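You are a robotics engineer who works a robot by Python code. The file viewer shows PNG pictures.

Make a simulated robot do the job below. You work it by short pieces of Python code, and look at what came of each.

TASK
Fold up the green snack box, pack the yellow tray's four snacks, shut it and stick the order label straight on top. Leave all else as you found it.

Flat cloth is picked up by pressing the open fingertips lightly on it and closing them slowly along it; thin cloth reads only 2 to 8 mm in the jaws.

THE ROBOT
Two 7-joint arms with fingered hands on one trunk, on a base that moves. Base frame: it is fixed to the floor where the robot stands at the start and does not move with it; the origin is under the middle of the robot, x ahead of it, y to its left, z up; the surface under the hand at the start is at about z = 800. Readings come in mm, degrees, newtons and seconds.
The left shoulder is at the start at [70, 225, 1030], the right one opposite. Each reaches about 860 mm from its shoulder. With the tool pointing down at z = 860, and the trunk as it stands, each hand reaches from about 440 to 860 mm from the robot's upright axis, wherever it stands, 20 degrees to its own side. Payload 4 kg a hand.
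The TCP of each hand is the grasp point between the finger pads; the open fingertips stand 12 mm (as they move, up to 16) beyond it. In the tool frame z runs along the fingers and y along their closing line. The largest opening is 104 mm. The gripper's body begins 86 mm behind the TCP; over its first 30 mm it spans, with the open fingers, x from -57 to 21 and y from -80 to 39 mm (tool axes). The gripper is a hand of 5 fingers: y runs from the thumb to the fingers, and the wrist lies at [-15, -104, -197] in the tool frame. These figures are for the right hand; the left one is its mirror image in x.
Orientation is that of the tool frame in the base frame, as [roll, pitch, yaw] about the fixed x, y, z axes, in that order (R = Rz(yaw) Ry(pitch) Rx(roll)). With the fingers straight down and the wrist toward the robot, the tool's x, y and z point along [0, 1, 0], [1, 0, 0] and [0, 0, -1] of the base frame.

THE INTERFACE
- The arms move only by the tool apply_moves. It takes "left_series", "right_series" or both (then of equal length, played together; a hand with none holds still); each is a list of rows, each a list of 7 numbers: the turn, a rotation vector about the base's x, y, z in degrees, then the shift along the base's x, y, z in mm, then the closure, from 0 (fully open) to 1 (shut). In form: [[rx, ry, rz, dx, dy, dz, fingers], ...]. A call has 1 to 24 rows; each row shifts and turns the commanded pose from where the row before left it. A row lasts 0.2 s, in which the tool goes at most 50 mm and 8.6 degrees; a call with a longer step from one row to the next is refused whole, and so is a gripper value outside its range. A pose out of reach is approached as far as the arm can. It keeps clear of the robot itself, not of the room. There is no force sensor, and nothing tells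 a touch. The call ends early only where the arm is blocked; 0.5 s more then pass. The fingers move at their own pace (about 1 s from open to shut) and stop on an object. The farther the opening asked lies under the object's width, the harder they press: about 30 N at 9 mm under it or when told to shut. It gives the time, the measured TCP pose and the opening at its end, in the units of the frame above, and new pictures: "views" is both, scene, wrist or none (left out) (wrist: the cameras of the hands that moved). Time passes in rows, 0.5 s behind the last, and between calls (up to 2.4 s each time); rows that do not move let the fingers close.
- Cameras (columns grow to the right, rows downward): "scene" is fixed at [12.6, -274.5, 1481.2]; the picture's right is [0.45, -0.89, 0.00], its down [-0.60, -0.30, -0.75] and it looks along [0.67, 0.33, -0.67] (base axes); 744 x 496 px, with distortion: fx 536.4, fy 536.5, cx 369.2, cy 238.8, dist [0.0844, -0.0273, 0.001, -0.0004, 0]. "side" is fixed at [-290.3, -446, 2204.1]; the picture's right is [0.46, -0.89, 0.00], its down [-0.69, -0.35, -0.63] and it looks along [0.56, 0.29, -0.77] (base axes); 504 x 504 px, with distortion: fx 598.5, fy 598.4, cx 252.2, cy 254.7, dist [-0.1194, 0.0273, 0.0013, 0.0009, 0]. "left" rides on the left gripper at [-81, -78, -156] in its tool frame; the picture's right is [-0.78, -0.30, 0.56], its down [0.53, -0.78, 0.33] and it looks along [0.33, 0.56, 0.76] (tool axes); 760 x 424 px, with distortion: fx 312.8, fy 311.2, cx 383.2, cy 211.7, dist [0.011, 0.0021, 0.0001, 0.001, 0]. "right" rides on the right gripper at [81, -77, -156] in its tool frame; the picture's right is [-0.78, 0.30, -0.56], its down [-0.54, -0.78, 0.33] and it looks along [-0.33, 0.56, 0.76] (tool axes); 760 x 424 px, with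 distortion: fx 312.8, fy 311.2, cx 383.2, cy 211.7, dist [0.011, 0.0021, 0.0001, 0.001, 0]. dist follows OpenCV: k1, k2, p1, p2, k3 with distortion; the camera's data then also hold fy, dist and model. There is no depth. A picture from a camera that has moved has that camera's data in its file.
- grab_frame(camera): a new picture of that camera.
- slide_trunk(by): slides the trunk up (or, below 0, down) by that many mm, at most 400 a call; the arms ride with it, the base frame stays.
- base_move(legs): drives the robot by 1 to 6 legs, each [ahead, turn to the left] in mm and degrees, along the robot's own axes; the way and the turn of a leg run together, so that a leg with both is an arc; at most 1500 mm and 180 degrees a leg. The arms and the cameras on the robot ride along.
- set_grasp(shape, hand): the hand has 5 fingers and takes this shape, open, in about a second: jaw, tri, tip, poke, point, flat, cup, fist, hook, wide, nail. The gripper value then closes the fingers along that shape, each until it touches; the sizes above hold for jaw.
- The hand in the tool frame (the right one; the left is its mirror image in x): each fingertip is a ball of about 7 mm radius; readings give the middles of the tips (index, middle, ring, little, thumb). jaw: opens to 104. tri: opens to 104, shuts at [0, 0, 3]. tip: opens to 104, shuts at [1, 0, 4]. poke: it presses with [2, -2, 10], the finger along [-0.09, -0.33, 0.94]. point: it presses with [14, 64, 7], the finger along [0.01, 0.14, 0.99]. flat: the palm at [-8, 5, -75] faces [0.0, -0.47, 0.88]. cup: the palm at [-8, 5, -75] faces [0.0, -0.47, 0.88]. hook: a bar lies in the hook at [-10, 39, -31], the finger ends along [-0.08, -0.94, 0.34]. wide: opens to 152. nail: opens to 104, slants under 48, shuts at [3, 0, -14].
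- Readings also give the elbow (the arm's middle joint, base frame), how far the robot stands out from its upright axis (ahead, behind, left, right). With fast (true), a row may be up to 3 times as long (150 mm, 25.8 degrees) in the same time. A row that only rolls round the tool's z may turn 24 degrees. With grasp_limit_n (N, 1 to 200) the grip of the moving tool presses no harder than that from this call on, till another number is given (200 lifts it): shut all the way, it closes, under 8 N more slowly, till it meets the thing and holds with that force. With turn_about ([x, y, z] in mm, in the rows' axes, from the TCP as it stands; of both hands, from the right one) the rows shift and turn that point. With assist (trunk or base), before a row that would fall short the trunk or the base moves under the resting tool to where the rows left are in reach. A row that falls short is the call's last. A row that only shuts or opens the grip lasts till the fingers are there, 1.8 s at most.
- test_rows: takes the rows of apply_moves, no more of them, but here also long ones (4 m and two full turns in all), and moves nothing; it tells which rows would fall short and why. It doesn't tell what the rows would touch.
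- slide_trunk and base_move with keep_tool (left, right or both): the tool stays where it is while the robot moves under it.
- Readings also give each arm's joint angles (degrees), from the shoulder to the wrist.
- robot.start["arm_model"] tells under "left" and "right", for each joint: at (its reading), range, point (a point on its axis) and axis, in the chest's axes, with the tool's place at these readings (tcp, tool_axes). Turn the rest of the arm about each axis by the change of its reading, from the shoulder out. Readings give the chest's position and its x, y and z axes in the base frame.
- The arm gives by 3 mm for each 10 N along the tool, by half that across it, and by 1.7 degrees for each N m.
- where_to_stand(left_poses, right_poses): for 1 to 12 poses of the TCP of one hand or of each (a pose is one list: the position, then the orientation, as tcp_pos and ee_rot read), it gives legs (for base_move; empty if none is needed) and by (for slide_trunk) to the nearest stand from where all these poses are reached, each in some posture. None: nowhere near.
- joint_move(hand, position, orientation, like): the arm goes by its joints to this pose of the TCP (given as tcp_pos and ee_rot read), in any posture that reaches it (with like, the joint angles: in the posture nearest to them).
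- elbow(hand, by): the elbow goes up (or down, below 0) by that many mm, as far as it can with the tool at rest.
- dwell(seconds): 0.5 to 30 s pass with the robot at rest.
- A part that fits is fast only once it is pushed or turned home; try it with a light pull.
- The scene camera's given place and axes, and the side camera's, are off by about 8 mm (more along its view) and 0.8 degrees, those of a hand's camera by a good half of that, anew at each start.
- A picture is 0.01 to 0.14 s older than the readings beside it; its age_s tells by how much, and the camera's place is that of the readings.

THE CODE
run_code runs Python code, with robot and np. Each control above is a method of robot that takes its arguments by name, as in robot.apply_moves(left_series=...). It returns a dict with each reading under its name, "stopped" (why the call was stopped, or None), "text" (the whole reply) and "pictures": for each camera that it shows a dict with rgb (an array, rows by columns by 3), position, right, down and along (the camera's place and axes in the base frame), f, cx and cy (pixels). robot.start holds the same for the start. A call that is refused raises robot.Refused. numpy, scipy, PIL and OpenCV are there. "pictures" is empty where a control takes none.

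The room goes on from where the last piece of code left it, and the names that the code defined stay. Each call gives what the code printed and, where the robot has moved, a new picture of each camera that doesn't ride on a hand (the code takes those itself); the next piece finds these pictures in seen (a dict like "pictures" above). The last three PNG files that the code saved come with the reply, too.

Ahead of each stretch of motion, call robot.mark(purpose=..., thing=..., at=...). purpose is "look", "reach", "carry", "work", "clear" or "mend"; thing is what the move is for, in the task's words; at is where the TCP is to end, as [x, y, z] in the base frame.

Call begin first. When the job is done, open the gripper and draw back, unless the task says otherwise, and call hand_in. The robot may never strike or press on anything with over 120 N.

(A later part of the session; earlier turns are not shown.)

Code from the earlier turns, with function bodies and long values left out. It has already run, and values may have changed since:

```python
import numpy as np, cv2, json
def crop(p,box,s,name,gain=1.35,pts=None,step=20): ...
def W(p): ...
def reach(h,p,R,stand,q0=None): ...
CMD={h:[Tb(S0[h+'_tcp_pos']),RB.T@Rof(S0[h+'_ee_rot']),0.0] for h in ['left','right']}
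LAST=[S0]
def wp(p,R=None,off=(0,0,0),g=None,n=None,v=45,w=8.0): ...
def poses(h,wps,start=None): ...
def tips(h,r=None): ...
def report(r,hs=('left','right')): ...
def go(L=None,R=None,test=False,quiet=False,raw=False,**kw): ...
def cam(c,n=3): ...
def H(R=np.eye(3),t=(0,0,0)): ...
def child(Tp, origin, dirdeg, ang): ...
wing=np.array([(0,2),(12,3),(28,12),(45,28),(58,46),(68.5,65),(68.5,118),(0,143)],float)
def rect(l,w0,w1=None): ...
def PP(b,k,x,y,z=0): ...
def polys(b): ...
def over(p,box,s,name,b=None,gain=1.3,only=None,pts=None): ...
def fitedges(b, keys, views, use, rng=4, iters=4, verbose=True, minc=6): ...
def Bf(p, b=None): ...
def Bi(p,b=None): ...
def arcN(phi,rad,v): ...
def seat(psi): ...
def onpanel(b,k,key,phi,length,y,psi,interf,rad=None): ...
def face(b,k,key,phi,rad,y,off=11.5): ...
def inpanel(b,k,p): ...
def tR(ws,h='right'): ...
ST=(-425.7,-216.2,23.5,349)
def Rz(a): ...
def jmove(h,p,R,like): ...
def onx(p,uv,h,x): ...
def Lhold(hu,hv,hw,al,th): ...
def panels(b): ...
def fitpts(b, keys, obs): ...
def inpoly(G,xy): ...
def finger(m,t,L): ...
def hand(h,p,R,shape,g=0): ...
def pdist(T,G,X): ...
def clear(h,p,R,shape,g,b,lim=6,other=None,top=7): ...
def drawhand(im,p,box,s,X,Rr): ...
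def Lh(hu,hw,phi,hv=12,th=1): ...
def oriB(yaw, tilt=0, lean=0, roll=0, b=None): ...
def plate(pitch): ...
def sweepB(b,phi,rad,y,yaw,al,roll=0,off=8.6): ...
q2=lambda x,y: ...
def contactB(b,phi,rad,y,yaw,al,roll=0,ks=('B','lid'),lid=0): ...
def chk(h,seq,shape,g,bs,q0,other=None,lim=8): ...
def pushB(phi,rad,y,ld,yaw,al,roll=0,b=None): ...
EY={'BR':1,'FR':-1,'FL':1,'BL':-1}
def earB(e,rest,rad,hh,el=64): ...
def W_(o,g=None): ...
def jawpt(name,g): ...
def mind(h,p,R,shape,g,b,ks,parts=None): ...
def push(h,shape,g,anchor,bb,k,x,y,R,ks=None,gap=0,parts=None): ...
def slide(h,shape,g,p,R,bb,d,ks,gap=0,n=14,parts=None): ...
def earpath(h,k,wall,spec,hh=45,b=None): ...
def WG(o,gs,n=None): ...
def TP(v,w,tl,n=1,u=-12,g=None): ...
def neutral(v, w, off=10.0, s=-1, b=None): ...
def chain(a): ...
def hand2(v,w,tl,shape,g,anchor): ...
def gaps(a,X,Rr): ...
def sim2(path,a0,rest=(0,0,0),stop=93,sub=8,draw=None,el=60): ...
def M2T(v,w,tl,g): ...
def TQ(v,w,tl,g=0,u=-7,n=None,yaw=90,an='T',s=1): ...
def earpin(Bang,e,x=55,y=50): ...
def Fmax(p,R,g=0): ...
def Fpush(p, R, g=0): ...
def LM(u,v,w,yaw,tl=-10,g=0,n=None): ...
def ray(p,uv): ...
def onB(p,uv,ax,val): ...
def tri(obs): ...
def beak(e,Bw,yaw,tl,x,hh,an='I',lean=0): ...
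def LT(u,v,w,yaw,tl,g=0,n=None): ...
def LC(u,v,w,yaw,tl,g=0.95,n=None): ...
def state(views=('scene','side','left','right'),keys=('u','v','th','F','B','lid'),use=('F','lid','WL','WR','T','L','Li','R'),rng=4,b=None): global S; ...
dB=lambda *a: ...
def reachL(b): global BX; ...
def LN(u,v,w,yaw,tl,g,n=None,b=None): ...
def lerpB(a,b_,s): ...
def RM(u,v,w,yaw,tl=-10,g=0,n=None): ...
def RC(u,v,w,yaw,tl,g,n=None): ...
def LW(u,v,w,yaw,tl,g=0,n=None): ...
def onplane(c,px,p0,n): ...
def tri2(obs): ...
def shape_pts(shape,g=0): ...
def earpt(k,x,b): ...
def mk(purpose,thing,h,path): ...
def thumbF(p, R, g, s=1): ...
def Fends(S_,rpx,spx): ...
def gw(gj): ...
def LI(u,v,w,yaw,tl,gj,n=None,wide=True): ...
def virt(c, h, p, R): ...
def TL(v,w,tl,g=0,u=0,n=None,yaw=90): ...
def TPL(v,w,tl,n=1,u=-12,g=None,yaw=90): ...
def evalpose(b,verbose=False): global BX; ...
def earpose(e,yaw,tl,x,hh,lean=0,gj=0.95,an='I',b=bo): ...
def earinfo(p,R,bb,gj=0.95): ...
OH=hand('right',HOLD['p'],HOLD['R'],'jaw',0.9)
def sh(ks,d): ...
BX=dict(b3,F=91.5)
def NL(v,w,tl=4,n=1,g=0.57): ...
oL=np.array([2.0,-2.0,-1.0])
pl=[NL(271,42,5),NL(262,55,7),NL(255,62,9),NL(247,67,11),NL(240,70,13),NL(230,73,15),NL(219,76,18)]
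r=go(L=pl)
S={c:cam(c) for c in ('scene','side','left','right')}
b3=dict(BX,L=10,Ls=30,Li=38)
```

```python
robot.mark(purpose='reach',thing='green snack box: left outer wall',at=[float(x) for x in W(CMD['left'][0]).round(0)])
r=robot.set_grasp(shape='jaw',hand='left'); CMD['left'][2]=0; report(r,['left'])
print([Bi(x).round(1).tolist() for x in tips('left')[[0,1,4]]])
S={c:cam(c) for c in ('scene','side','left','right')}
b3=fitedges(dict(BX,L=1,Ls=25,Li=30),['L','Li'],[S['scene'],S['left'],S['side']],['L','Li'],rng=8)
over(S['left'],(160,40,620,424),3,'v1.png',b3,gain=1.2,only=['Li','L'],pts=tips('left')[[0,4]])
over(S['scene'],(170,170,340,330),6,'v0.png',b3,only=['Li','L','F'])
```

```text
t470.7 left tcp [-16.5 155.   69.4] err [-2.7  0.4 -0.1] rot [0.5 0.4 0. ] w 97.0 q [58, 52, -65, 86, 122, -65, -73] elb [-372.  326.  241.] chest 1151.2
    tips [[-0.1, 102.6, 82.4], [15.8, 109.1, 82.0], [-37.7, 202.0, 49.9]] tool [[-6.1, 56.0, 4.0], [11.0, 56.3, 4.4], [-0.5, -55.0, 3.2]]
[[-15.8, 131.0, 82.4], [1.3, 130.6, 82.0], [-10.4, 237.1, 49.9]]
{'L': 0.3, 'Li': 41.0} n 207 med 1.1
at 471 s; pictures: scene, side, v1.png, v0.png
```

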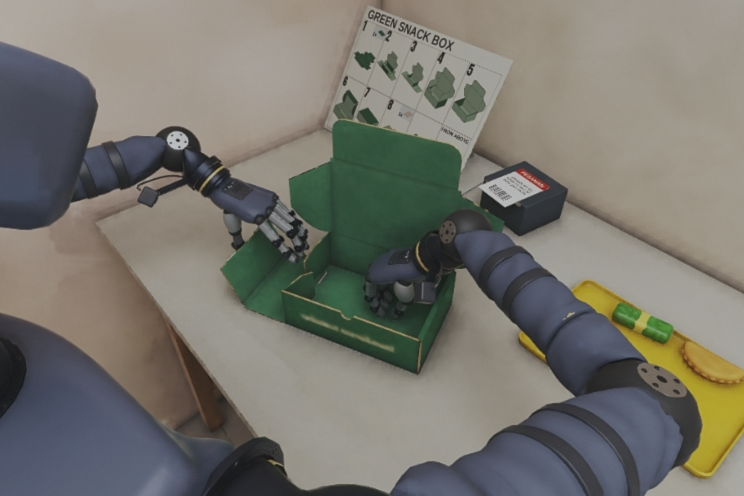

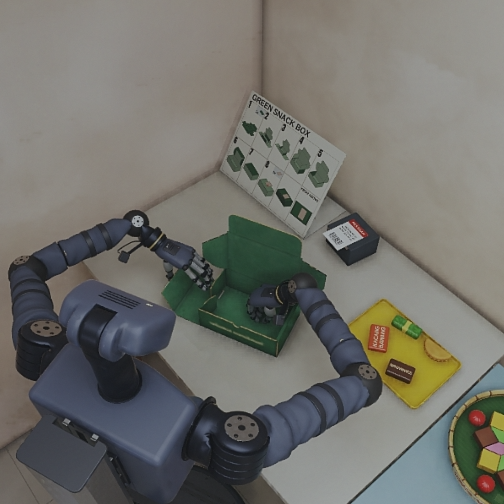

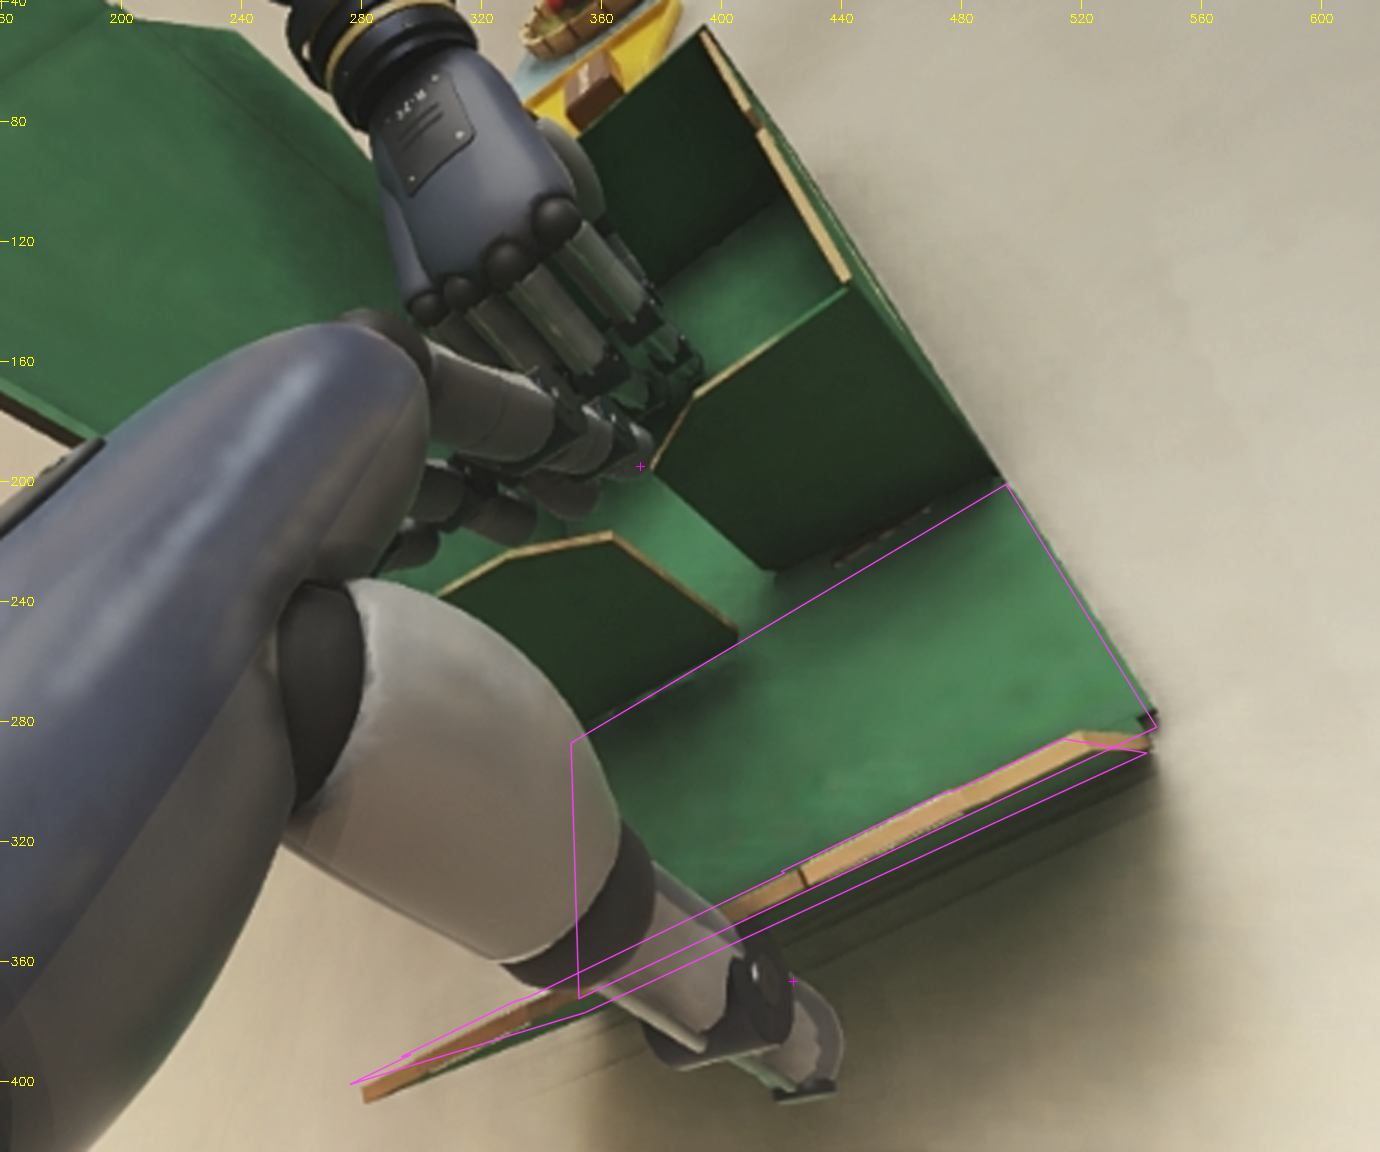

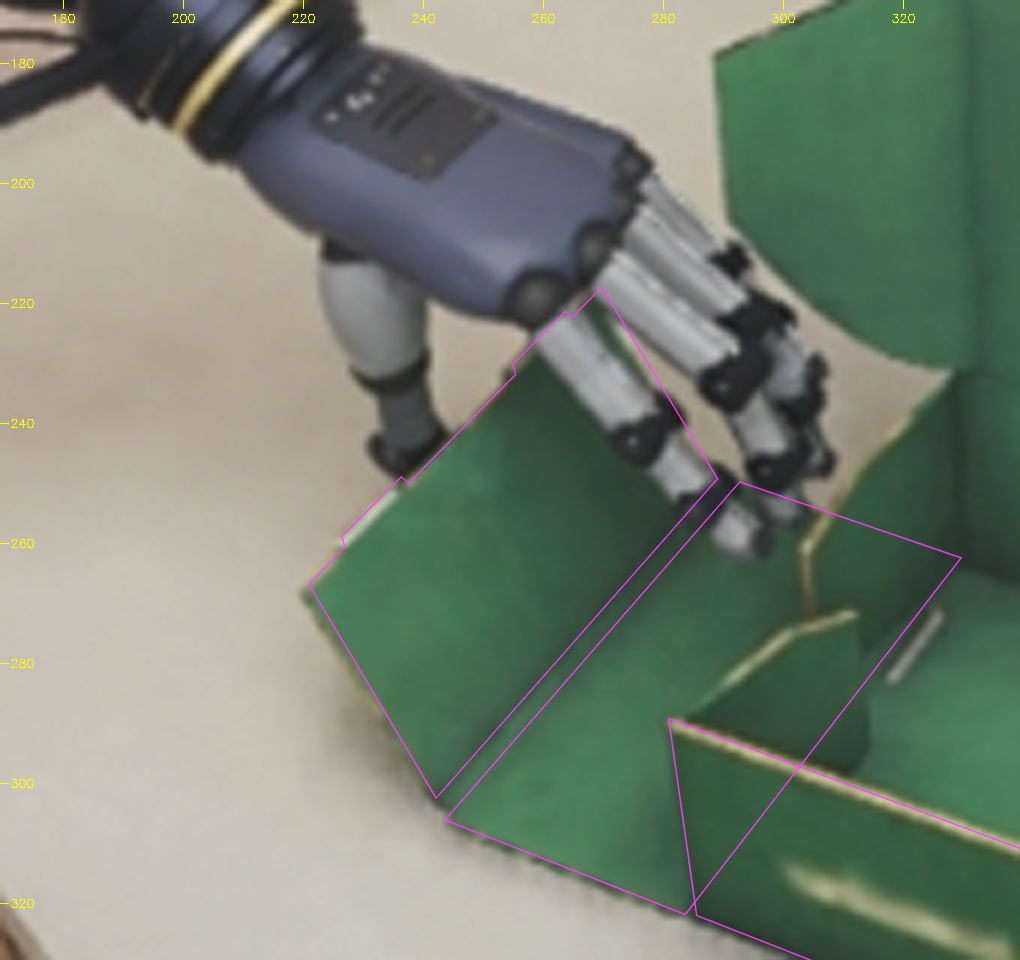

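```python
def leftpath(u): return [TL(236,30,33,u=u),TL(222,13,44,u=u),TL(209,9.5,49,u=u),TL(200,13,49,u=u),TL(193,27,43,u=u),TL(182,45,36,u=u),TL(165,60,30,u=u),TL(146,71,28,u=u),TL(132,75,27,u=u),TL(127,75,27,u=u),TL(127.5,70,62,g=0.55,u=u),TL(128,60,33,g=0.55,u=u),TL(124.5,54,12,g=0.55,u=u),TL(125.5,52,0,g=0.55,u=u),LC(u,100,38,-90,0,0.66),LC(u,114,27,-90,0,1)]
b5=fitedges(BX,['WL','B','lid'],[S['scene'],S['side'],S['right']],['WL','lid','T','WR'],rng=4)
for u in (-22,):
    q=np.array(LAST[0]['left_joint angles'],float)
    for (p,R,g) in poses('left',leftpath(u)):
        q,ep,er,_=reach('left',p,R,ST,q); N,X,Rr=hand('left',p,R,'jaw',g); T,G=panels(b5)
        cl={k:round(float((pdist(T[k],G[k],X)-Rr).min())) for k in ('WL','BL','FL','F')}; cl['R']=round(float((np.linalg.norm(X[:,None]-OH[1][None],axis=2)-OH[2][None]-Rr[:,None]).min())); cl['tab']=round(float((X[:,2]-Rr).min()))
        print(Bi(p+R@jawpt('T',g)).round(0),q.round(0),round(ep,1),cl)
```

```text
{'WL': 42.2, 'B': 86.0, 'lid': 1.3} n 240 med 0.28
[-15. 238.  40.] [ 53.  52. -61.  84. 130. -65. -81.] 0.0 {'WL': 10, 'BL': 16, 'FL': 24, 'F': 49, 'R': 111, 'tab': 32}
[-22. 236.  30.] [ 48.  53. -58.  82. 138. -66. -88.] 0.0 {'WL': 19, 'BL': 24, 'FL': 29, 'F': 46, 'R': 118, 'tab': 23}
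[-22. 229.  21.] [ 45.  51. -55.  79. 142. -68. -93.] 0.0 {'WL': 21, 'BL': 25, 'FL': 29, 'F': 46, 'R': 118, 'tab': 14}
[-22. 222.  13.] [ 42.  49. -54.  75. 146. -70. -97.] 0.0 {'WL': 22, 'BL': 25, 'FL': 29, 'F': 46, 'R': 118, 'tab': 6}
[-22. 209.  10.] [  40.   47.  -52.   73.  150.  -72. -100.] 0.0 {'WL': 20, 'BL': 26, 'FL': 27, 'F': 45, 'R': 113, 'tab': 2}
[-22. 200.  13.] [  40.   47.  -52.   74.  149.  -70. -100.] 0.1 {'WL': 17, 'BL': 28, 'FL': 25, 'F': 45, 'R': 105, 'tab': 6}
[-22. 193.  27.] [ 44.  48. -55.  80. 145. -65. -93.] 0.0 {'WL': 9, 'BL': 35, 'FL': 26, 'F': 47, 'R': 90, 'tab': 20}
[-22. 182.  45.] [ 49.  50. -59.  86. 138. -60. -85.] 0.0 {'WL': 3, 'BL': 50, 'FL': 36, 'F': 50, 'R': 72, 'tab': 38}
[-22. 165.  60.] [ 55.  49. -63.  90. 131. -57. -75.] 0.0 {'WL': 5, 'BL': 43, 'FL': 52, 'F': 53, 'R': 52, 'tab': 53}
[-22. 146.  71.] [ 58.  47. -66.  92. 127. -55. -70.] 0.0 {'WL': 7, 'BL': 30, 'FL': 33, 'F': 53, 'R': 38, 'tab': 64}
[-22. 132.  75.] [ 60.  46. -67.  92. 125. -53. -67.] 0.0 {'WL': 9, 'BL': 25, 'FL': 20, 'F': 47, 'R': 29, 'tab': 68}
[-22. 127.  75.] [ 60.  45. -67.  93. 125. -53. -66.] 0.0 {'WL': 10, 'BL': 24, 'FL': 15, 'F': 46, 'R': 25, 'tab': 68}
[-22. 126.  72.] [ 54.  46. -63.  90. 132. -54. -75.] 0.0 {'WL': 8, 'BL': 23, 'FL': 13, 'F': 46, 'R': 38, 'tab': 64}
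[-22. 125.  70.] [ 49.  46. -58.  88. 139. -56. -83.] 0.0 {'WL': 6, 'BL': 22, 'FL': 13, 'F': 46, 'R': 51, 'tab': 62}
[-22. 125.  69.] [ 44.  45. -54.  84. 145. -60. -90.] 0.0 {'WL': 4, 'BL': 22, 'FL': 13, 'F': 46, 'R': 64, 'tab': 61}
[-22. 126.  69.] [ 40.  43. -50.  80. 151. -64. -96.] 0.0 {'WL': 2, 'BL': 22, 'FL': 14, 'F': 46, 'R': 76, 'tab': 62}
[-22. 128.  70.] [  37.   41.  -47.   76.  156.  -69. -101.] 0.0 {'WL': 6, 'BL': 23, 'FL': 15, 'F': 46, 'R': 87, 'tab': 51}
[-22. 128.  68.] [ 40.  43. -50.  79. 151. -65. -97.] 0.0 {'WL': 4, 'BL': 23, 'FL': 16, 'F': 46, 'R': 79, 'tab': 60}
[-22. 128.  65.] [ 44.  45. -54.  83. 146. -61. -92.] 0.0 {'WL': 3, 'BL': 22, 'FL': 16, 'F': 46, 'R': 72, 'tab': 58}
[-22. 128.  62.] [ 48.  46. -58.  86. 140. -58. -86.] 0.0 {'WL': 4, 'BL': 22, 'FL': 16, 'F': 44, 'R': 64, 'tab': 55}
[-22. 128.  60.] [ 52.  47. -63.  88. 133. -56. -79.] 0.0 {'WL': 5, 'BL': 22, 'FL': 16, 'F': 41, 'R': 57, 'tab': 53}
[-22. 127.  58.] [ 57.  47. -67.  90. 126. -54. -72.] 0.0 {'WL': 6, 'BL': 22, 'FL': 15, 'F': 39, 'R': 49, 'tab': 50}
[-22. 126.  56.] [ 62.  46. -72.  92. 119. -54. -64.] 0.0 {'WL': 8, 'BL': 21, 'FL': 14, 'F': 38, 'R': 42, 'tab': 48}
[-22. 125.  54.] [ 66.  44. -77.  93. 112. -55. -57.] 0.0 {'WL': 9, 'BL': 21, 'FL': 12, 'F': 37, 'R': 35, 'tab': 46}
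[-22. 125.  53.] [ 70.  43. -80.  93. 107. -56. -51.] 0.0 {'WL': 10, 'BL': 21, 'FL': 13, 'F': 36, 'R': 29, 'tab': 45}
[-22. 126.  52.] [ 73.  41. -83.  94. 102. -58. -45.] 0.0 {'WL': 7, 'BL': 21, 'FL': 13, 'F': 35, 'R': 24, 'tab': 43}
[-22. 126.  35.] [ 71.  41. -84.  93. 102. -57. -47.] 0.0 {'WL': 7, 'BL': 20, 'FL': 14, 'F': 33, 'R': 34, 'tab': 27}
[-22. 122.  24.] [ 70.  42. -83.  92. 103. -57. -50.] 0.0 {'WL': 9, 'BL': 8, 'FL': -7, 'F': 32, 'R': 57, 'tab': 16}
at 471 s; pictures: none, as the robot has not moved
```

```python
BX=dict(BX,WL=42,B=86.3,lid=1.0,L=0.3,Ls=20,Li=30)
print(wing.round(0).tolist(),EY)
LIT=np.array([43,57,-19.])
def wingpose(a,lid,s,h,yaw,tl):
    bb=dict(BX,WL=a,lid=lid); T,G=panels(bb); sg=np.sign(G['WL'][:,1].sum()); n=T['WL'][:3,2]; R=oriB(yaw,tl)
    p=PP(bb,'WL',s,sg*h,45)-R@LIT
    for i in range(12): p=p-n*mind('left',p,R,'jaw',0,bb,('WL',))[0]
    N,X,Rr=hand('left',p,R,'jaw',0); d=pdist(T['WL'],G['WL'],X)-Rr; k=d.argmin(); loc=(np.linalg.inv(T['WL'])@np.r_[X[k],1])[:3]
    cl={kk:round(float((pdist(T[kk],G[kk],X)-Rr).min())) for kk in ('lid','T','BL','FL','Li','B')}; cl['R']=round(float((np.linalg.norm(X[:,None]-OH[1][None],axis=2)-OH[2][None]-Rr[:,None]).min()))
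    return p,R,(str(N[k]),loc.round(0).tolist(),cl)
for yaw,tl in [(-60,18),(-50,25),(-45,18)]:
    q=np.array(LAST[0]['left_joint angles'],float); print(yaw,tl)
    for a,lid,s,h in [(42,1,44,72),(28,-3,47,72),(12,-12,51,72),(-4,-19,54,72),(-20,-22,56,72)]:
        p,R,inf=wingpose(a,lid,s,h,yaw,tl); q,ep,er,_=reach('left',p,R,ST,q)
        print('  ',a,'little',Bi(p+R@LIT).round(0),'thumb',Bi(p+R@jawpt('T',0)).round(0),inf,q.round(0),round(ep,1))
```

```text
[[0.0, 2.0], [12.0, 3.0], [28.0, 12.0], [45.0, 28.0], [58.0, 46.0], [68.0, 65.0], [68.0, 118.0], [0.0, 143.0]] {'BR': 1, 'FR': -1, 'FL': 1, 'BL': -1}
-60 18
   42 little [ 43. 129. 154.] thumb [-46. 198.  98.] ('little', [72.0, -97.0, 10.0], {'lid': 39, 'T': 79, 'BL': 51, 'FL': 61, 'Li': 56, 'B': 66, 'R': 88}) [ 65.  62. -73. 112.  93. -36. -19.] 0.0
   28 little [ 61. 146. 155.] thumb [-28. 214.  99.] ('little', [66.0, -88.0, 9.0], {'lid': 34, 'T': 76, 'BL': 48, 'FL': 71, 'Li': 44, 'B': 59, 'R': 103}) [ 65.  62. -72. 108.  99. -38. -26.] 0.0
   12 little [ 84. 156. 155.] thumb [ -6. 225.  99.] ('littletip', [51.0, -72.0, 8.0], {'lid': 32, 'T': 78, 'BL': 49, 'FL': 85, 'Li': 36, 'B': 52, 'R': 116}) [ 65.  60. -71. 102. 103. -40. -32.] 0.0
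   -4 little [106. 162. 148.] thumb [ 16. 231.  92.] ('littletip', [54.0, -72.0, 8.0], {'lid': 27, 'T': 77, 'BL': 45, 'FL': 96, 'Li': 28, 'B': 44, 'R': 123}) [ 65.  57. -70.  96. 106. -41. -36.] 0.0
   -20 little [120. 165. 142.] thumb [ 30. 234.  86.] ('ringtip', [42.0, -53.0, 8.0], {'lid': 23, 'T': 76, 'BL': 40, 'FL': 103, 'Li': 21, 'B': 37, 'R': 128}) [ 65.  55. -70.  92. 107. -42. -39.] 0.0
-50 25
   42 little [ 47. 133. 154.] thumb [-48. 179.  86.] ('little', [70.0, -90.0, 10.0], {'lid': 34, 'T': 75, 'BL': 51, 'FL': 61, 'Li': 62, 'B': 62, 'R': 84}) [ 61.  64. -75. 118.  66. -24.   8.] 0.0
   28 little [ 61. 146. 155.] thumb [-34. 192.  87.] ('littletip', [47.0, -72.0, 8.0], {'lid': 29, 'T': 74, 'BL': 50, 'FL': 76, 'Li': 53, 'B': 57, 'R': 97}) [ 64.  64. -77. 115.  75. -23.   1.] 0.0
   12 little [ 84. 156. 155.] thumb [-11. 203.  86.] ('littletip', [51.0, -72.0, 8.0], {'lid': 27, 'T': 76, 'BL': 50, 'FL': 88, 'Li': 45, 'B': 50, 'R': 110}) [ 66.  63. -78. 109.  84. -23.  -9.] 0.0
   -4 little [103. 163. 150.] thumb [  8. 209.  81.] ('ringtip', [36.0, -56.0, 8.0], {'lid': 22, 'T': 77, 'BL': 46, 'FL': 99, 'Li': 36, 'B': 44, 'R': 118}) [ 66.  61. -78. 105.  91. -23. -17.] 0.0
   -20 little [116. 166. 144.] thumb [ 21. 213.  75.] ('ringtip', [40.0, -56.0, 8.0], {'lid': 16, 'T': 76, 'BL': 41, 'FL': 106, 'Li': 30, 'B': 38, 'R': 124}) [ 65.  59. -77. 101.  95. -23. -22.] 0.0
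-45 18
   42 little [ 49. 134. 154.] thumb [-55. 177.  98.] ('little', [68.0, -93.0, 10.0], {'lid': 33, 'T': 71, 'BL': 49, 'FL': 60, 'Li': 71, 'B': 60, 'R': 84}) [ 64.  61. -74. 120.  59. -37.  21.] 0.0
   28 little [ 61. 146. 155.] thumb [-43. 189.  99.] ('littletip', [47.0, -72.0, 8.0], {'lid': 30, 'T': 70, 'BL': 48, 'FL': 74, 'Li': 63, 'B': 56, 'R': 96}) [ 66.  61. -75. 117.  63. -36.  17.] 0.0
   12 little [ 84. 156. 155.] thumb [-21. 200.  99.] ('littletip', [51.0, -72.0, 8.0], {'lid': 26, 'T': 72, 'BL': 49, 'FL': 88, 'Li': 55, 'B': 48, 'R': 109}) [ 67.  60. -75. 112.  69. -34.  10.] 0.0
   -4 little [102. 163. 150.] thumb [ -2. 206.  94.] ('ringtip', [37.0, -54.0, 8.0], {'lid': 22, 'T': 72, 'BL': 44, 'FL': 98, 'Li': 47, 'B': 42, 'R': 117}) [ 68.  59. -76. 108.  73. -34.   5.] 0.0
   -20 little [116. 167. 144.] thumb [ 12. 210.  88.] ('ringtip', [41.0, -55.0, 8.0], {'lid': 14, 'T': 71, 'BL': 40, 'FL': 105, 'Li': 40, 'B': 37, 'R': 124}) [ 68.  58. -76. 104.  76. -33.   1.] 0.0
at 471 s; pictures: none, as the robot has not moved
```

```python
ws=[wingpose(a,lid,s,h,-52,16) for a,lid,s,h in [(42,1,42,70),(28,-3,46,70),(12,-12,51,70),(-4,-19,55,70),(-20,-22,57,70)]]
oW=dB(2,-1,-1)
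pl=[wp(CMD['left'][0]+dB(-14,6,30),n=1),wp(ws[0][0]+dB(-16,-6,0),ws[0][1],w=8.4,v=48)]+[wp(w_[0]+oW,w_[1],n=1) for w_ in ws]
PL_=poses('left',pl); ok=True
for (p,R,g) in PL_[:7]:
    s_=clear('left',p,R,'jaw',0,BX,lim=8,other=OH); print(Bi(p).round(0),s_)
    m_=mind('left',p,R,'jaw',0,BX,('WL',))[0]
ok=all(mind('left',p,R,'jaw',0,BX,('WL',))[0]>4 for (p,R,g) in PL_[:6])
print(ok,len(PL_))
if ok:
    mk('work','green snack box: lay the lid wing back out of the way of the left wall','left',pl)
    r=go(L=pl,R=[wp(CMD['right'][0]+[0,0,-3],n=2)])
    S={c:cam(c) for c in ('scene','side','left','right')}
    b3=dict(BX,WL=-20,lid=-22)
    over(S['scene'],(150,60,520,400),3,'v0.png',b3)
    over(S['left'],(0,0,760,424),2,'v1.png',b3,gain=1.2)
    over(S['right'],(0,0,760,424),2,'v2.png',b3,gain=1.2)
```

```text
[-21. 190.  99.] little/WL:7
[-24. 179. 103.] little/WL:6
[-26. 169. 107.] little/WL:6
[-28. 158. 111.] 
[-31. 147. 114.] 
[-33. 137. 118.] 
[-15. 142. 117.] little/WL:-1 littletip/WL:2
True 11
t473.9 left tcp [ 42.4 173.8 107.6] err [-3.4 -0.5  1.6] rot [ 0.2 -0.5 -0.2] w 97.8 q [67, 56, -74, 99, 92, -37, -18] elb [-387.  336.  282.] chest 1148.1
    tips [[89.9, 140.8, 121.5], [98.6, 155.3, 121.0], [-6.8, 201.5, 90.3]] tool [[-6.2, 59.0, 2.7], [10.7, 59.5, 3.5], [0.8, -59.1, 0.8]]
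t473.9 right tcp [ 86.6 -36.5  14.2] err [ 0.3  3.7 14.2] rot [ 0.7 -0.1 -0.1] w 9.3 q [69, 30, -82, 81, 100, -57, -49] elb [  40. -419.  245.] chest 1148.1
    tips [[75.2, -25.2, 9.3], [91.5, -19.5, 9.6], [92.5, -49.6, 10.3]] tool [[5.9, 14.9, 5.0], [-11.3, 13.5, 4.8], [-0.1, -14.4, 3.8]]
at 479 s; pictures: scene, side, v0.png, v1.png, v2.png
```

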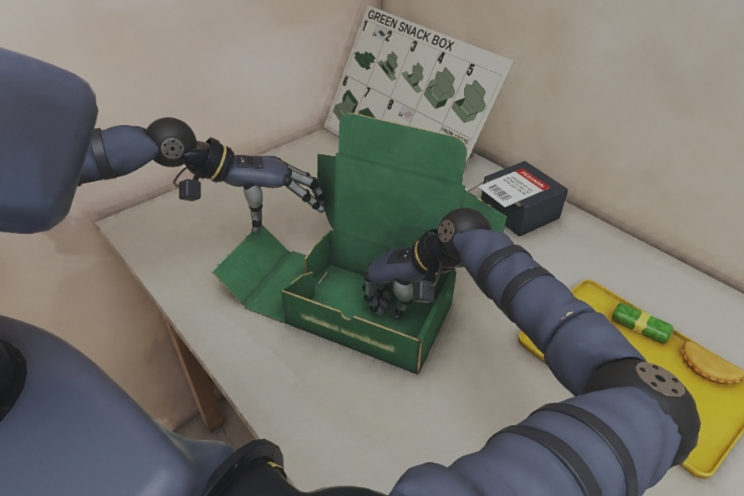

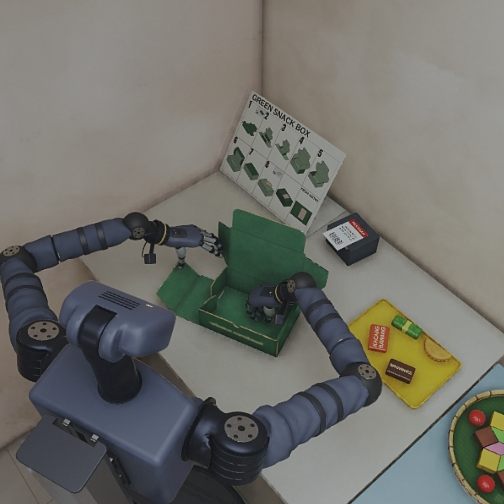

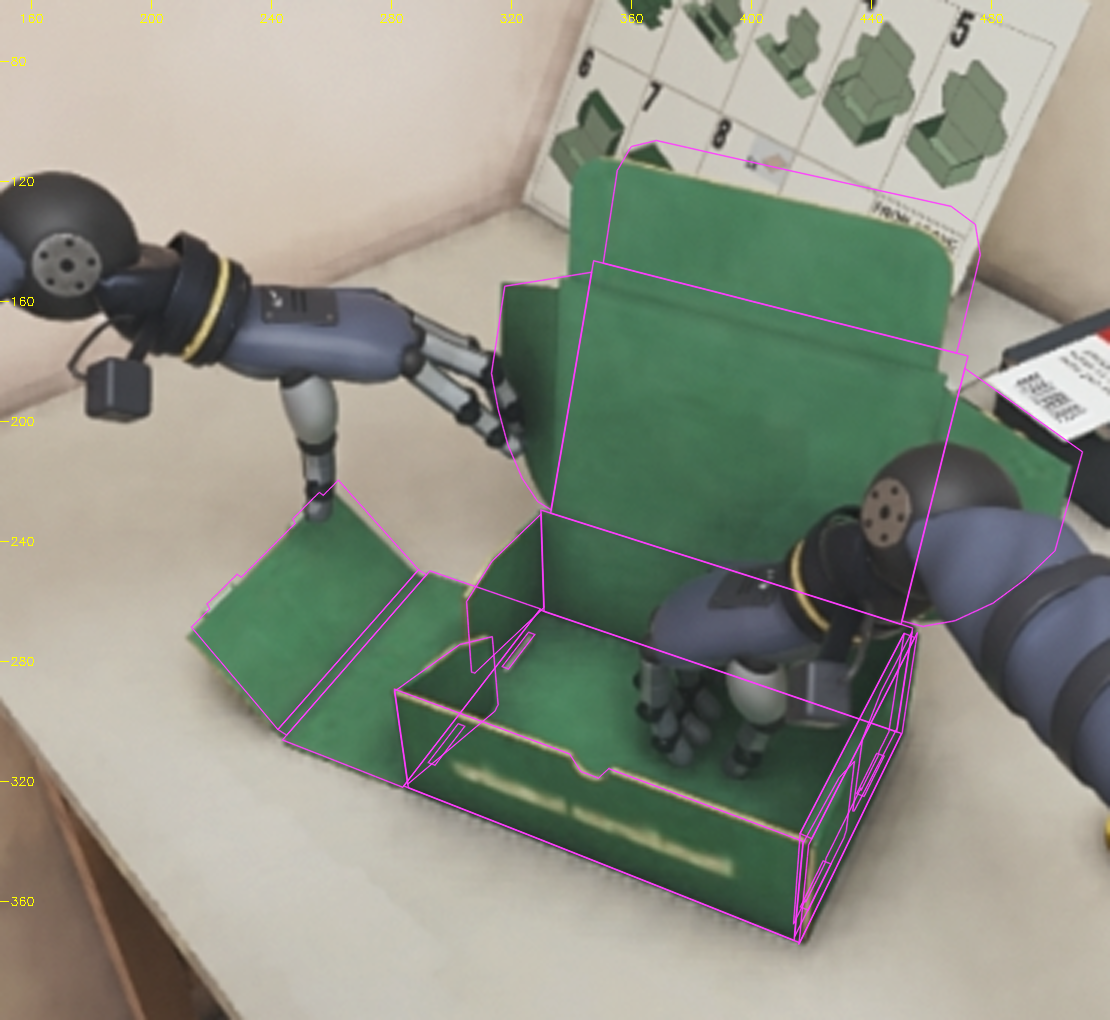

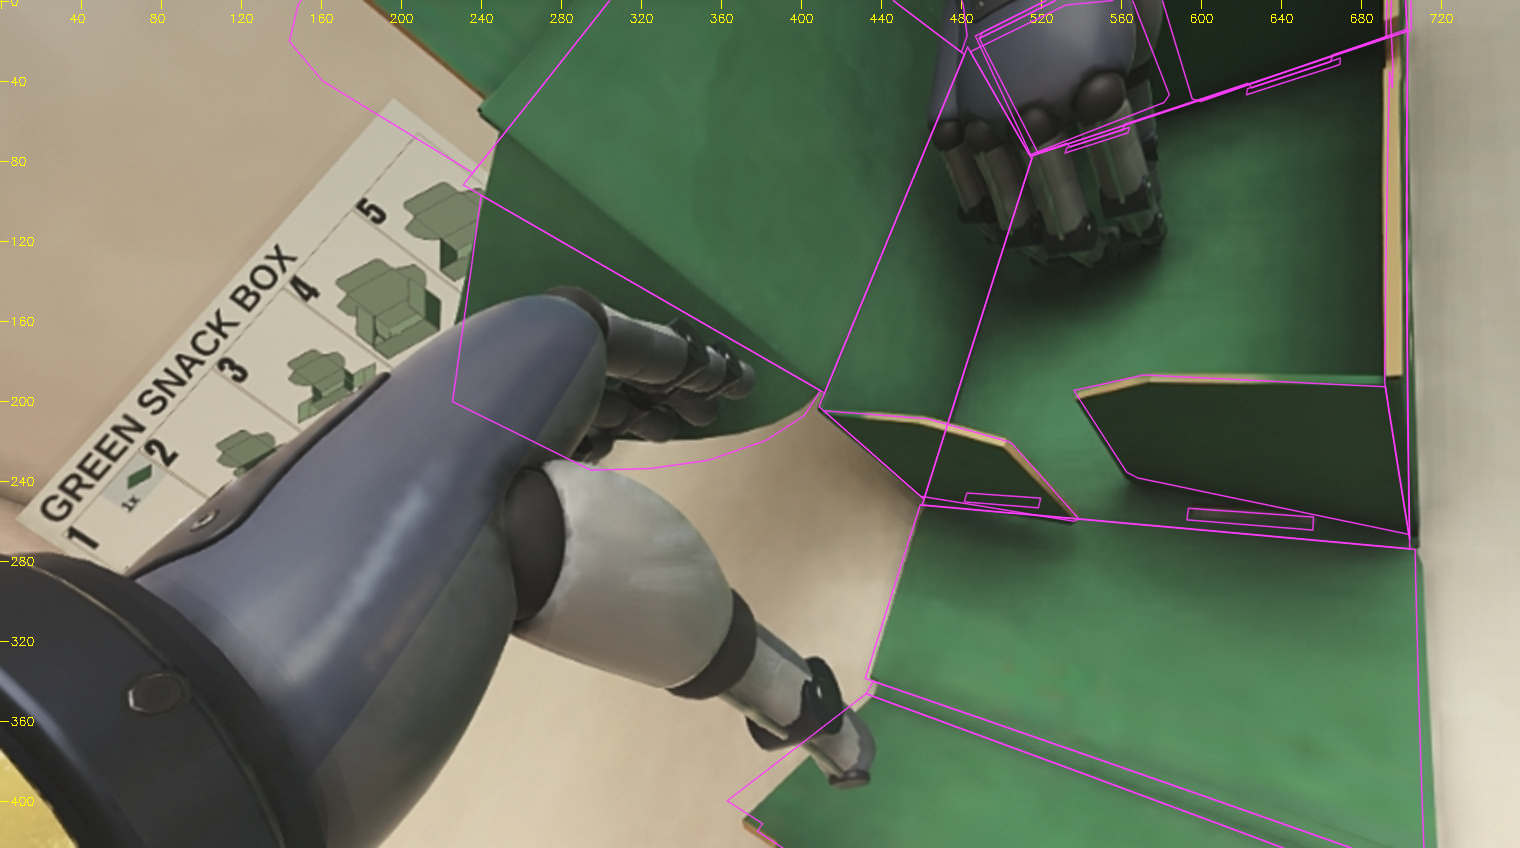

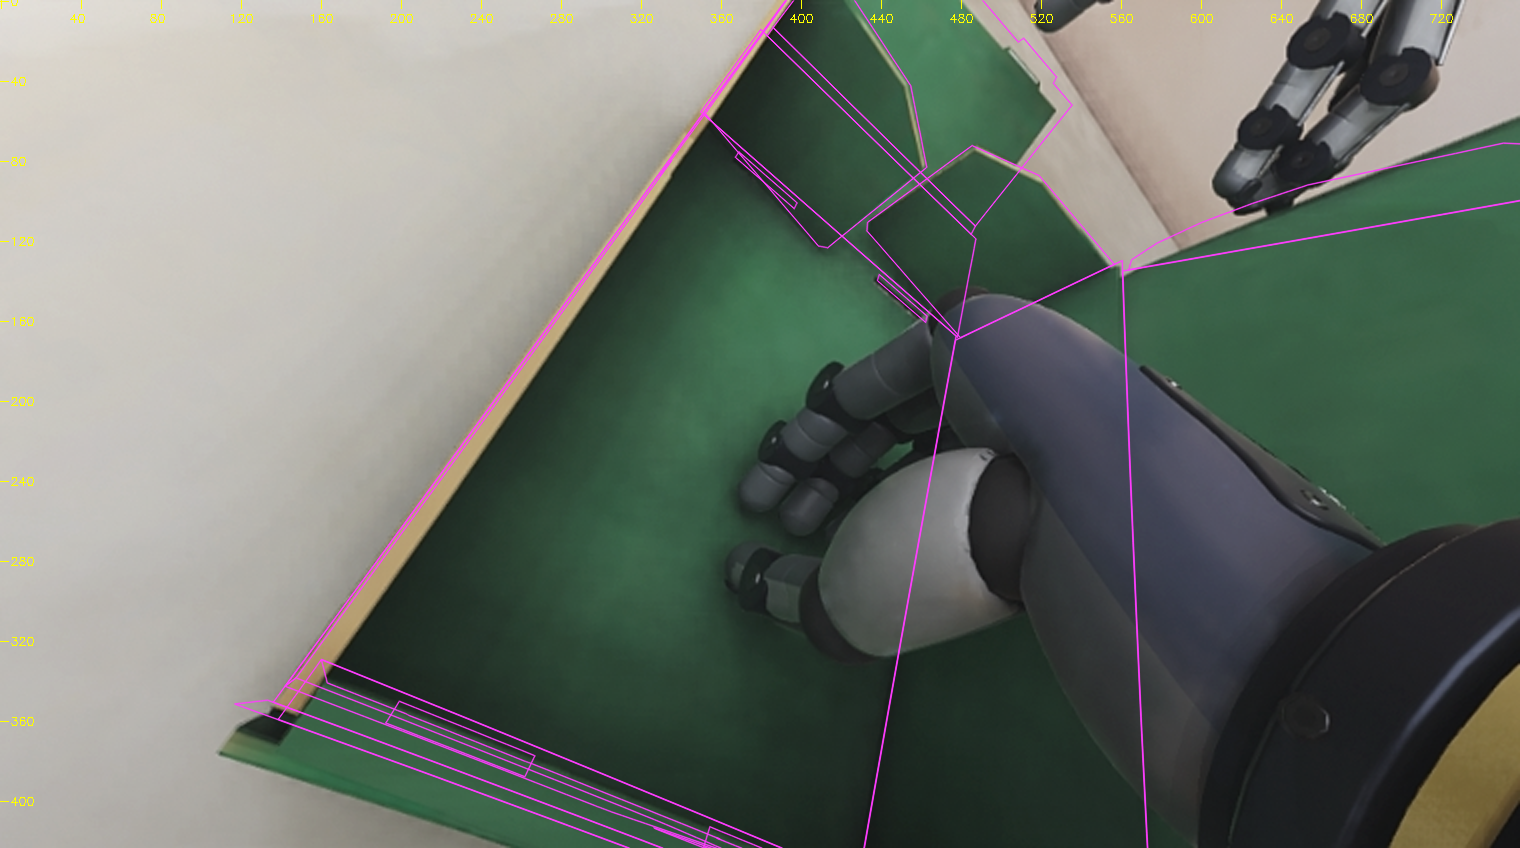

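```python
b3=fitedges(dict(BX,WL=-35,lid=-8,Li=26),['WL','lid','Li','B'],[S['scene'],S['side'],S['left']],['WL','lid','T','WR','Li'],rng=6)
BX=dict(BX,WL=0,lid=-4,Li=b3['Li'],B=b3['B'])
oL3=dB(2,-1,-1.5)
pl=sh([TL(250,92,18,u=-5,yaw=72),TL(280,72,22,u=-12),TL(272,45,28,u=-12),TL(238,28,33,u=-12),TL(222,13,44,u=-12),TL(209,9.5,49,u=-12)],oL3)
for (p,R,g) in poses('left',pl): print(Bi(p+R@jawpt('T',0)).round(0),clear('left',p-oL3,R,'jaw',0,BX,lim=6,other=OH))
mk('reach','green snack box: under the left outer wall','left',pl)
r=go(L=pl); print([Bi(x).round(1).tolist() for x in tips('left')[[0,1,4]]])
S={c:cam(c) for c in ('scene','side','left','right')}
b3=fitedges(dict(BX,L=3,Ls=35,Li=50),['WL','lid','L','Li'],[S['scene'],S['side'],S['left']],['WL','lid','T','WR','L','Li'],rng=8)
over(S['scene'],(150,100,450,380),4,'v0.png',b3)
over(S['left'],(0,0,760,424),2,'v1.png',b3,gain=1.2)
```

```text
{'WL': -35.2, 'lid': -4.8, 'Li': 21.5, 'B': 85.4} n 362 med 0.51
[ 12. 232.  89.] little/WL:-8 littletip/WL:-8 ringtip/WL:-8 ring/WL:-6 middletip/WL:2 middle/WL:3
[  5. 240.  90.] littletip/WL:-1 little/WL:5
[ -3. 249.  90.] 
[ -5. 259.  84.] 
[ -8. 269.  77.] 
[-10. 279.  70.] 
[-10. 271.  44.] thumbtip/Li:6
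[-10. 237.  26.] thumbtip/Li:-9 thumb/Li:-7
[-10. 229.  19.] thumb/Li:-10 thumbtip/Li:-9 thenar/Li:0
[-10. 221.  12.] thumb/Li:-10 thumbtip/Li:-8 thenar/Li:-5 thumbtip/table:6
[-10. 208.   8.] thumbtip/Li:-8 thumb/Li:-8 thenar/Li:-3 thumbtip/Ls:-1 thumbtip/table:2 thumbtip/L:5
t482.8 left tcp [-11.6 141.6  55.4] err [-1.   0.5  1.2] rot [-0.  -0.2  0. ] w 97.8 q [39, 44, -47, 70, 146, -74, -99] elb [-382.  288.  166.] chest 1149.1
    tips [[-1.1, 101.8, 98.2], [14.8, 107.7, 98.1], [-27.0, 178.3, 9.1]] tool [[-6.2, 59.0, 2.7], [10.7, 59.5, 3.5], [0.5, -61.1, 0.2]]
[[-17.1, 130.6, 98.2], [-0.2, 129.7, 98.1], [-10.1, 211.2, 9.1]]
{'WL': -4.5, 'lid': -3.2, 'L': -0.7, 'Li': 38.5} n 516 med 0.75
at 483 s; pictures: scene, side, v0.png, v1.png
```

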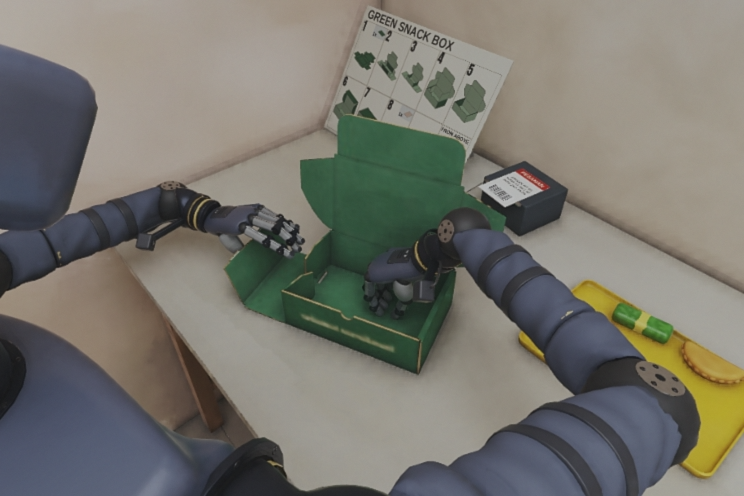

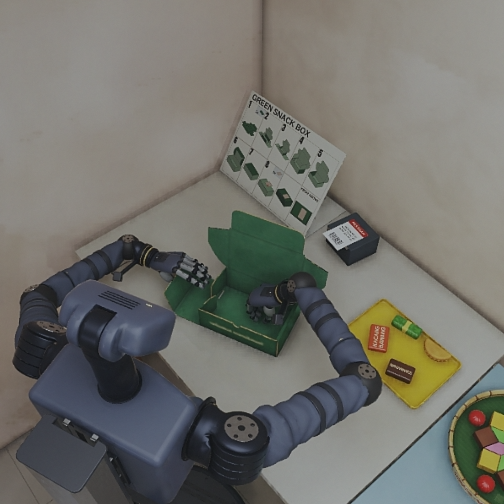

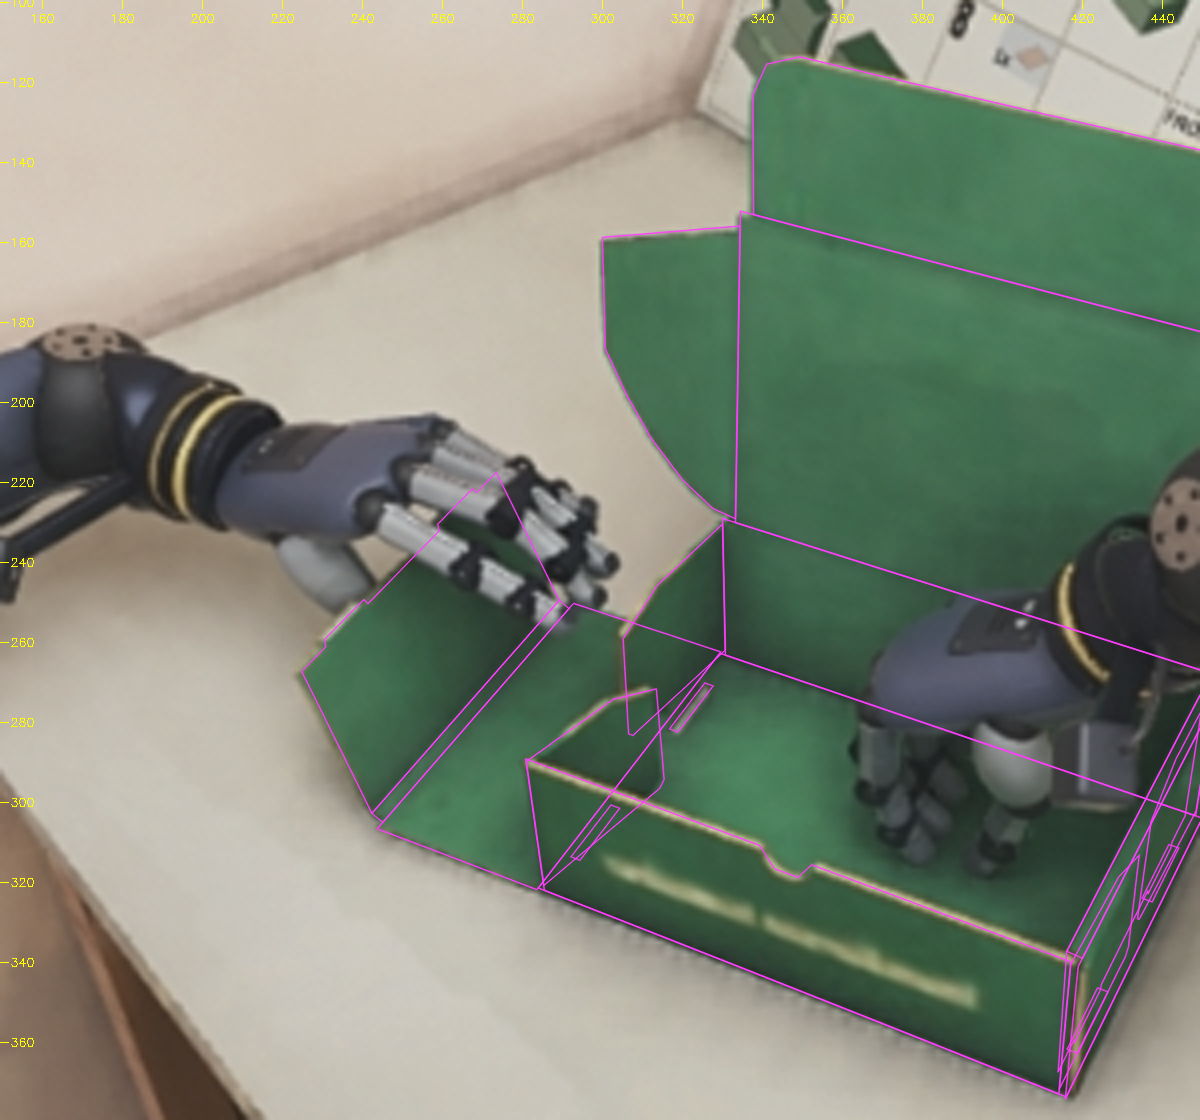

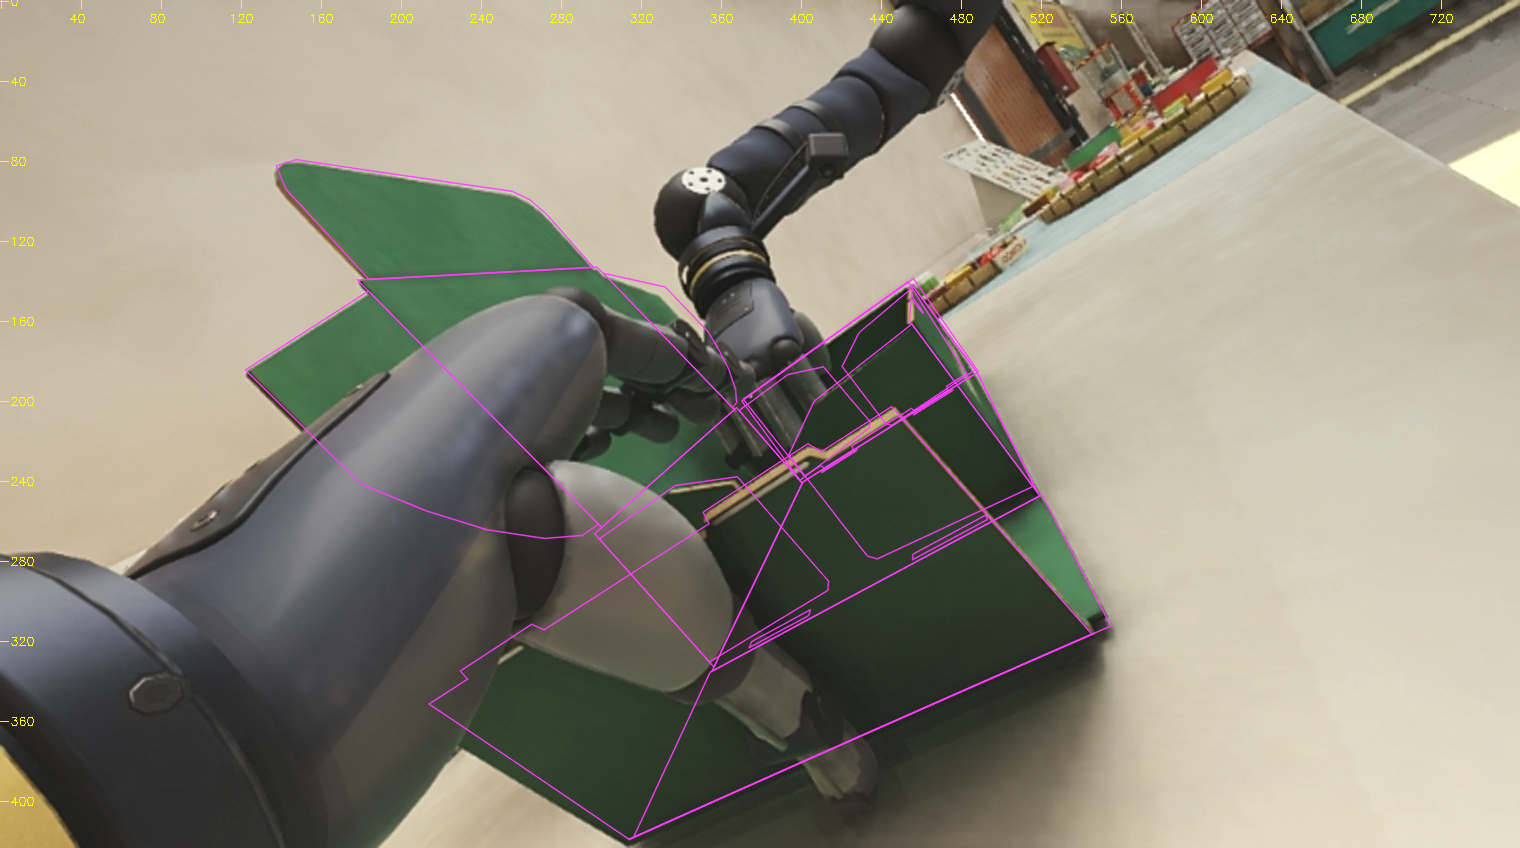

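```python
BX=dict(BX,WL=b3['WL'],lid=b3['lid'])
oL3=dB(1,-1,-1)
pl=sh([TL(201,13,49,u=-10,n=1),TL(196,20,46,u=-10,n=1),TL(192,28,43,u=-10,n=1)],oL3)
mk('work','green snack box: raise the left side wall','left',pl)
r=go(L=pl); report(r,['right']); print([Bi(x).round(1).tolist() for x in tips('left')[[0,1,4]]])
S={c:cam(c) for c in ('scene','side','left','right')}
b3=fitedges(dict(BX,L=18,Ls=35,Li=40),['L','Li'],[S['scene'],S['side'],S['left']],['L','Li'],rng=10)
over(S['scene'],(150,100,450,380),4,'v0.png',b3)
over(S['left'],(0,0,760,424),2,'v1.png',b3,gain=1.2,only=['L','Li','F'])
```

```text
t484.2 left tcp [ -3.4 123.3  69.7] err [-2.4  1.6  0.7] rot [ 0.3 -0.2  0.1] w 99.8 q [40, 44, -46, 77, 137, -69, -90] elb [-377.  290.  172.] chest 1148.8
    tips [[8.9, 79.4, 107.8], [24.8, 85.4, 107.6], [-25.6, 173.8, 24.8]] tool [[-6.2, 59.0, 2.7], [10.7, 59.5, 3.5], [-0.2, -71.0, -4.5]]
t484.2 right tcp [ 86.5 -36.2  13.6] err [ 0.1  4.  13.6] rot [ 0.2 -0.2  0.1] w 14.0 q [69, 30, -82, 81, 100, -57, -49] elb [  41. -419.  246.] chest 1148.8
    tips [[76.3, -27.9, 9.1], [92.0, -20.7, 9.1], [91.8, -48.9, 11.8]] tool [[6.0, 11.7, 4.5], [-11.3, 11.9, 4.6], [0.3, -13.8, 1.8]]
[[-16.8, 106.2, 107.8], [0.1, 105.3, 107.6], [-10.6, 206.5, 24.8]]
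{'L': 10.9, 'Li': 49.1} n 175 med 0.78
at 484 s; pictures: scene, side, v0.png, v1.png
```

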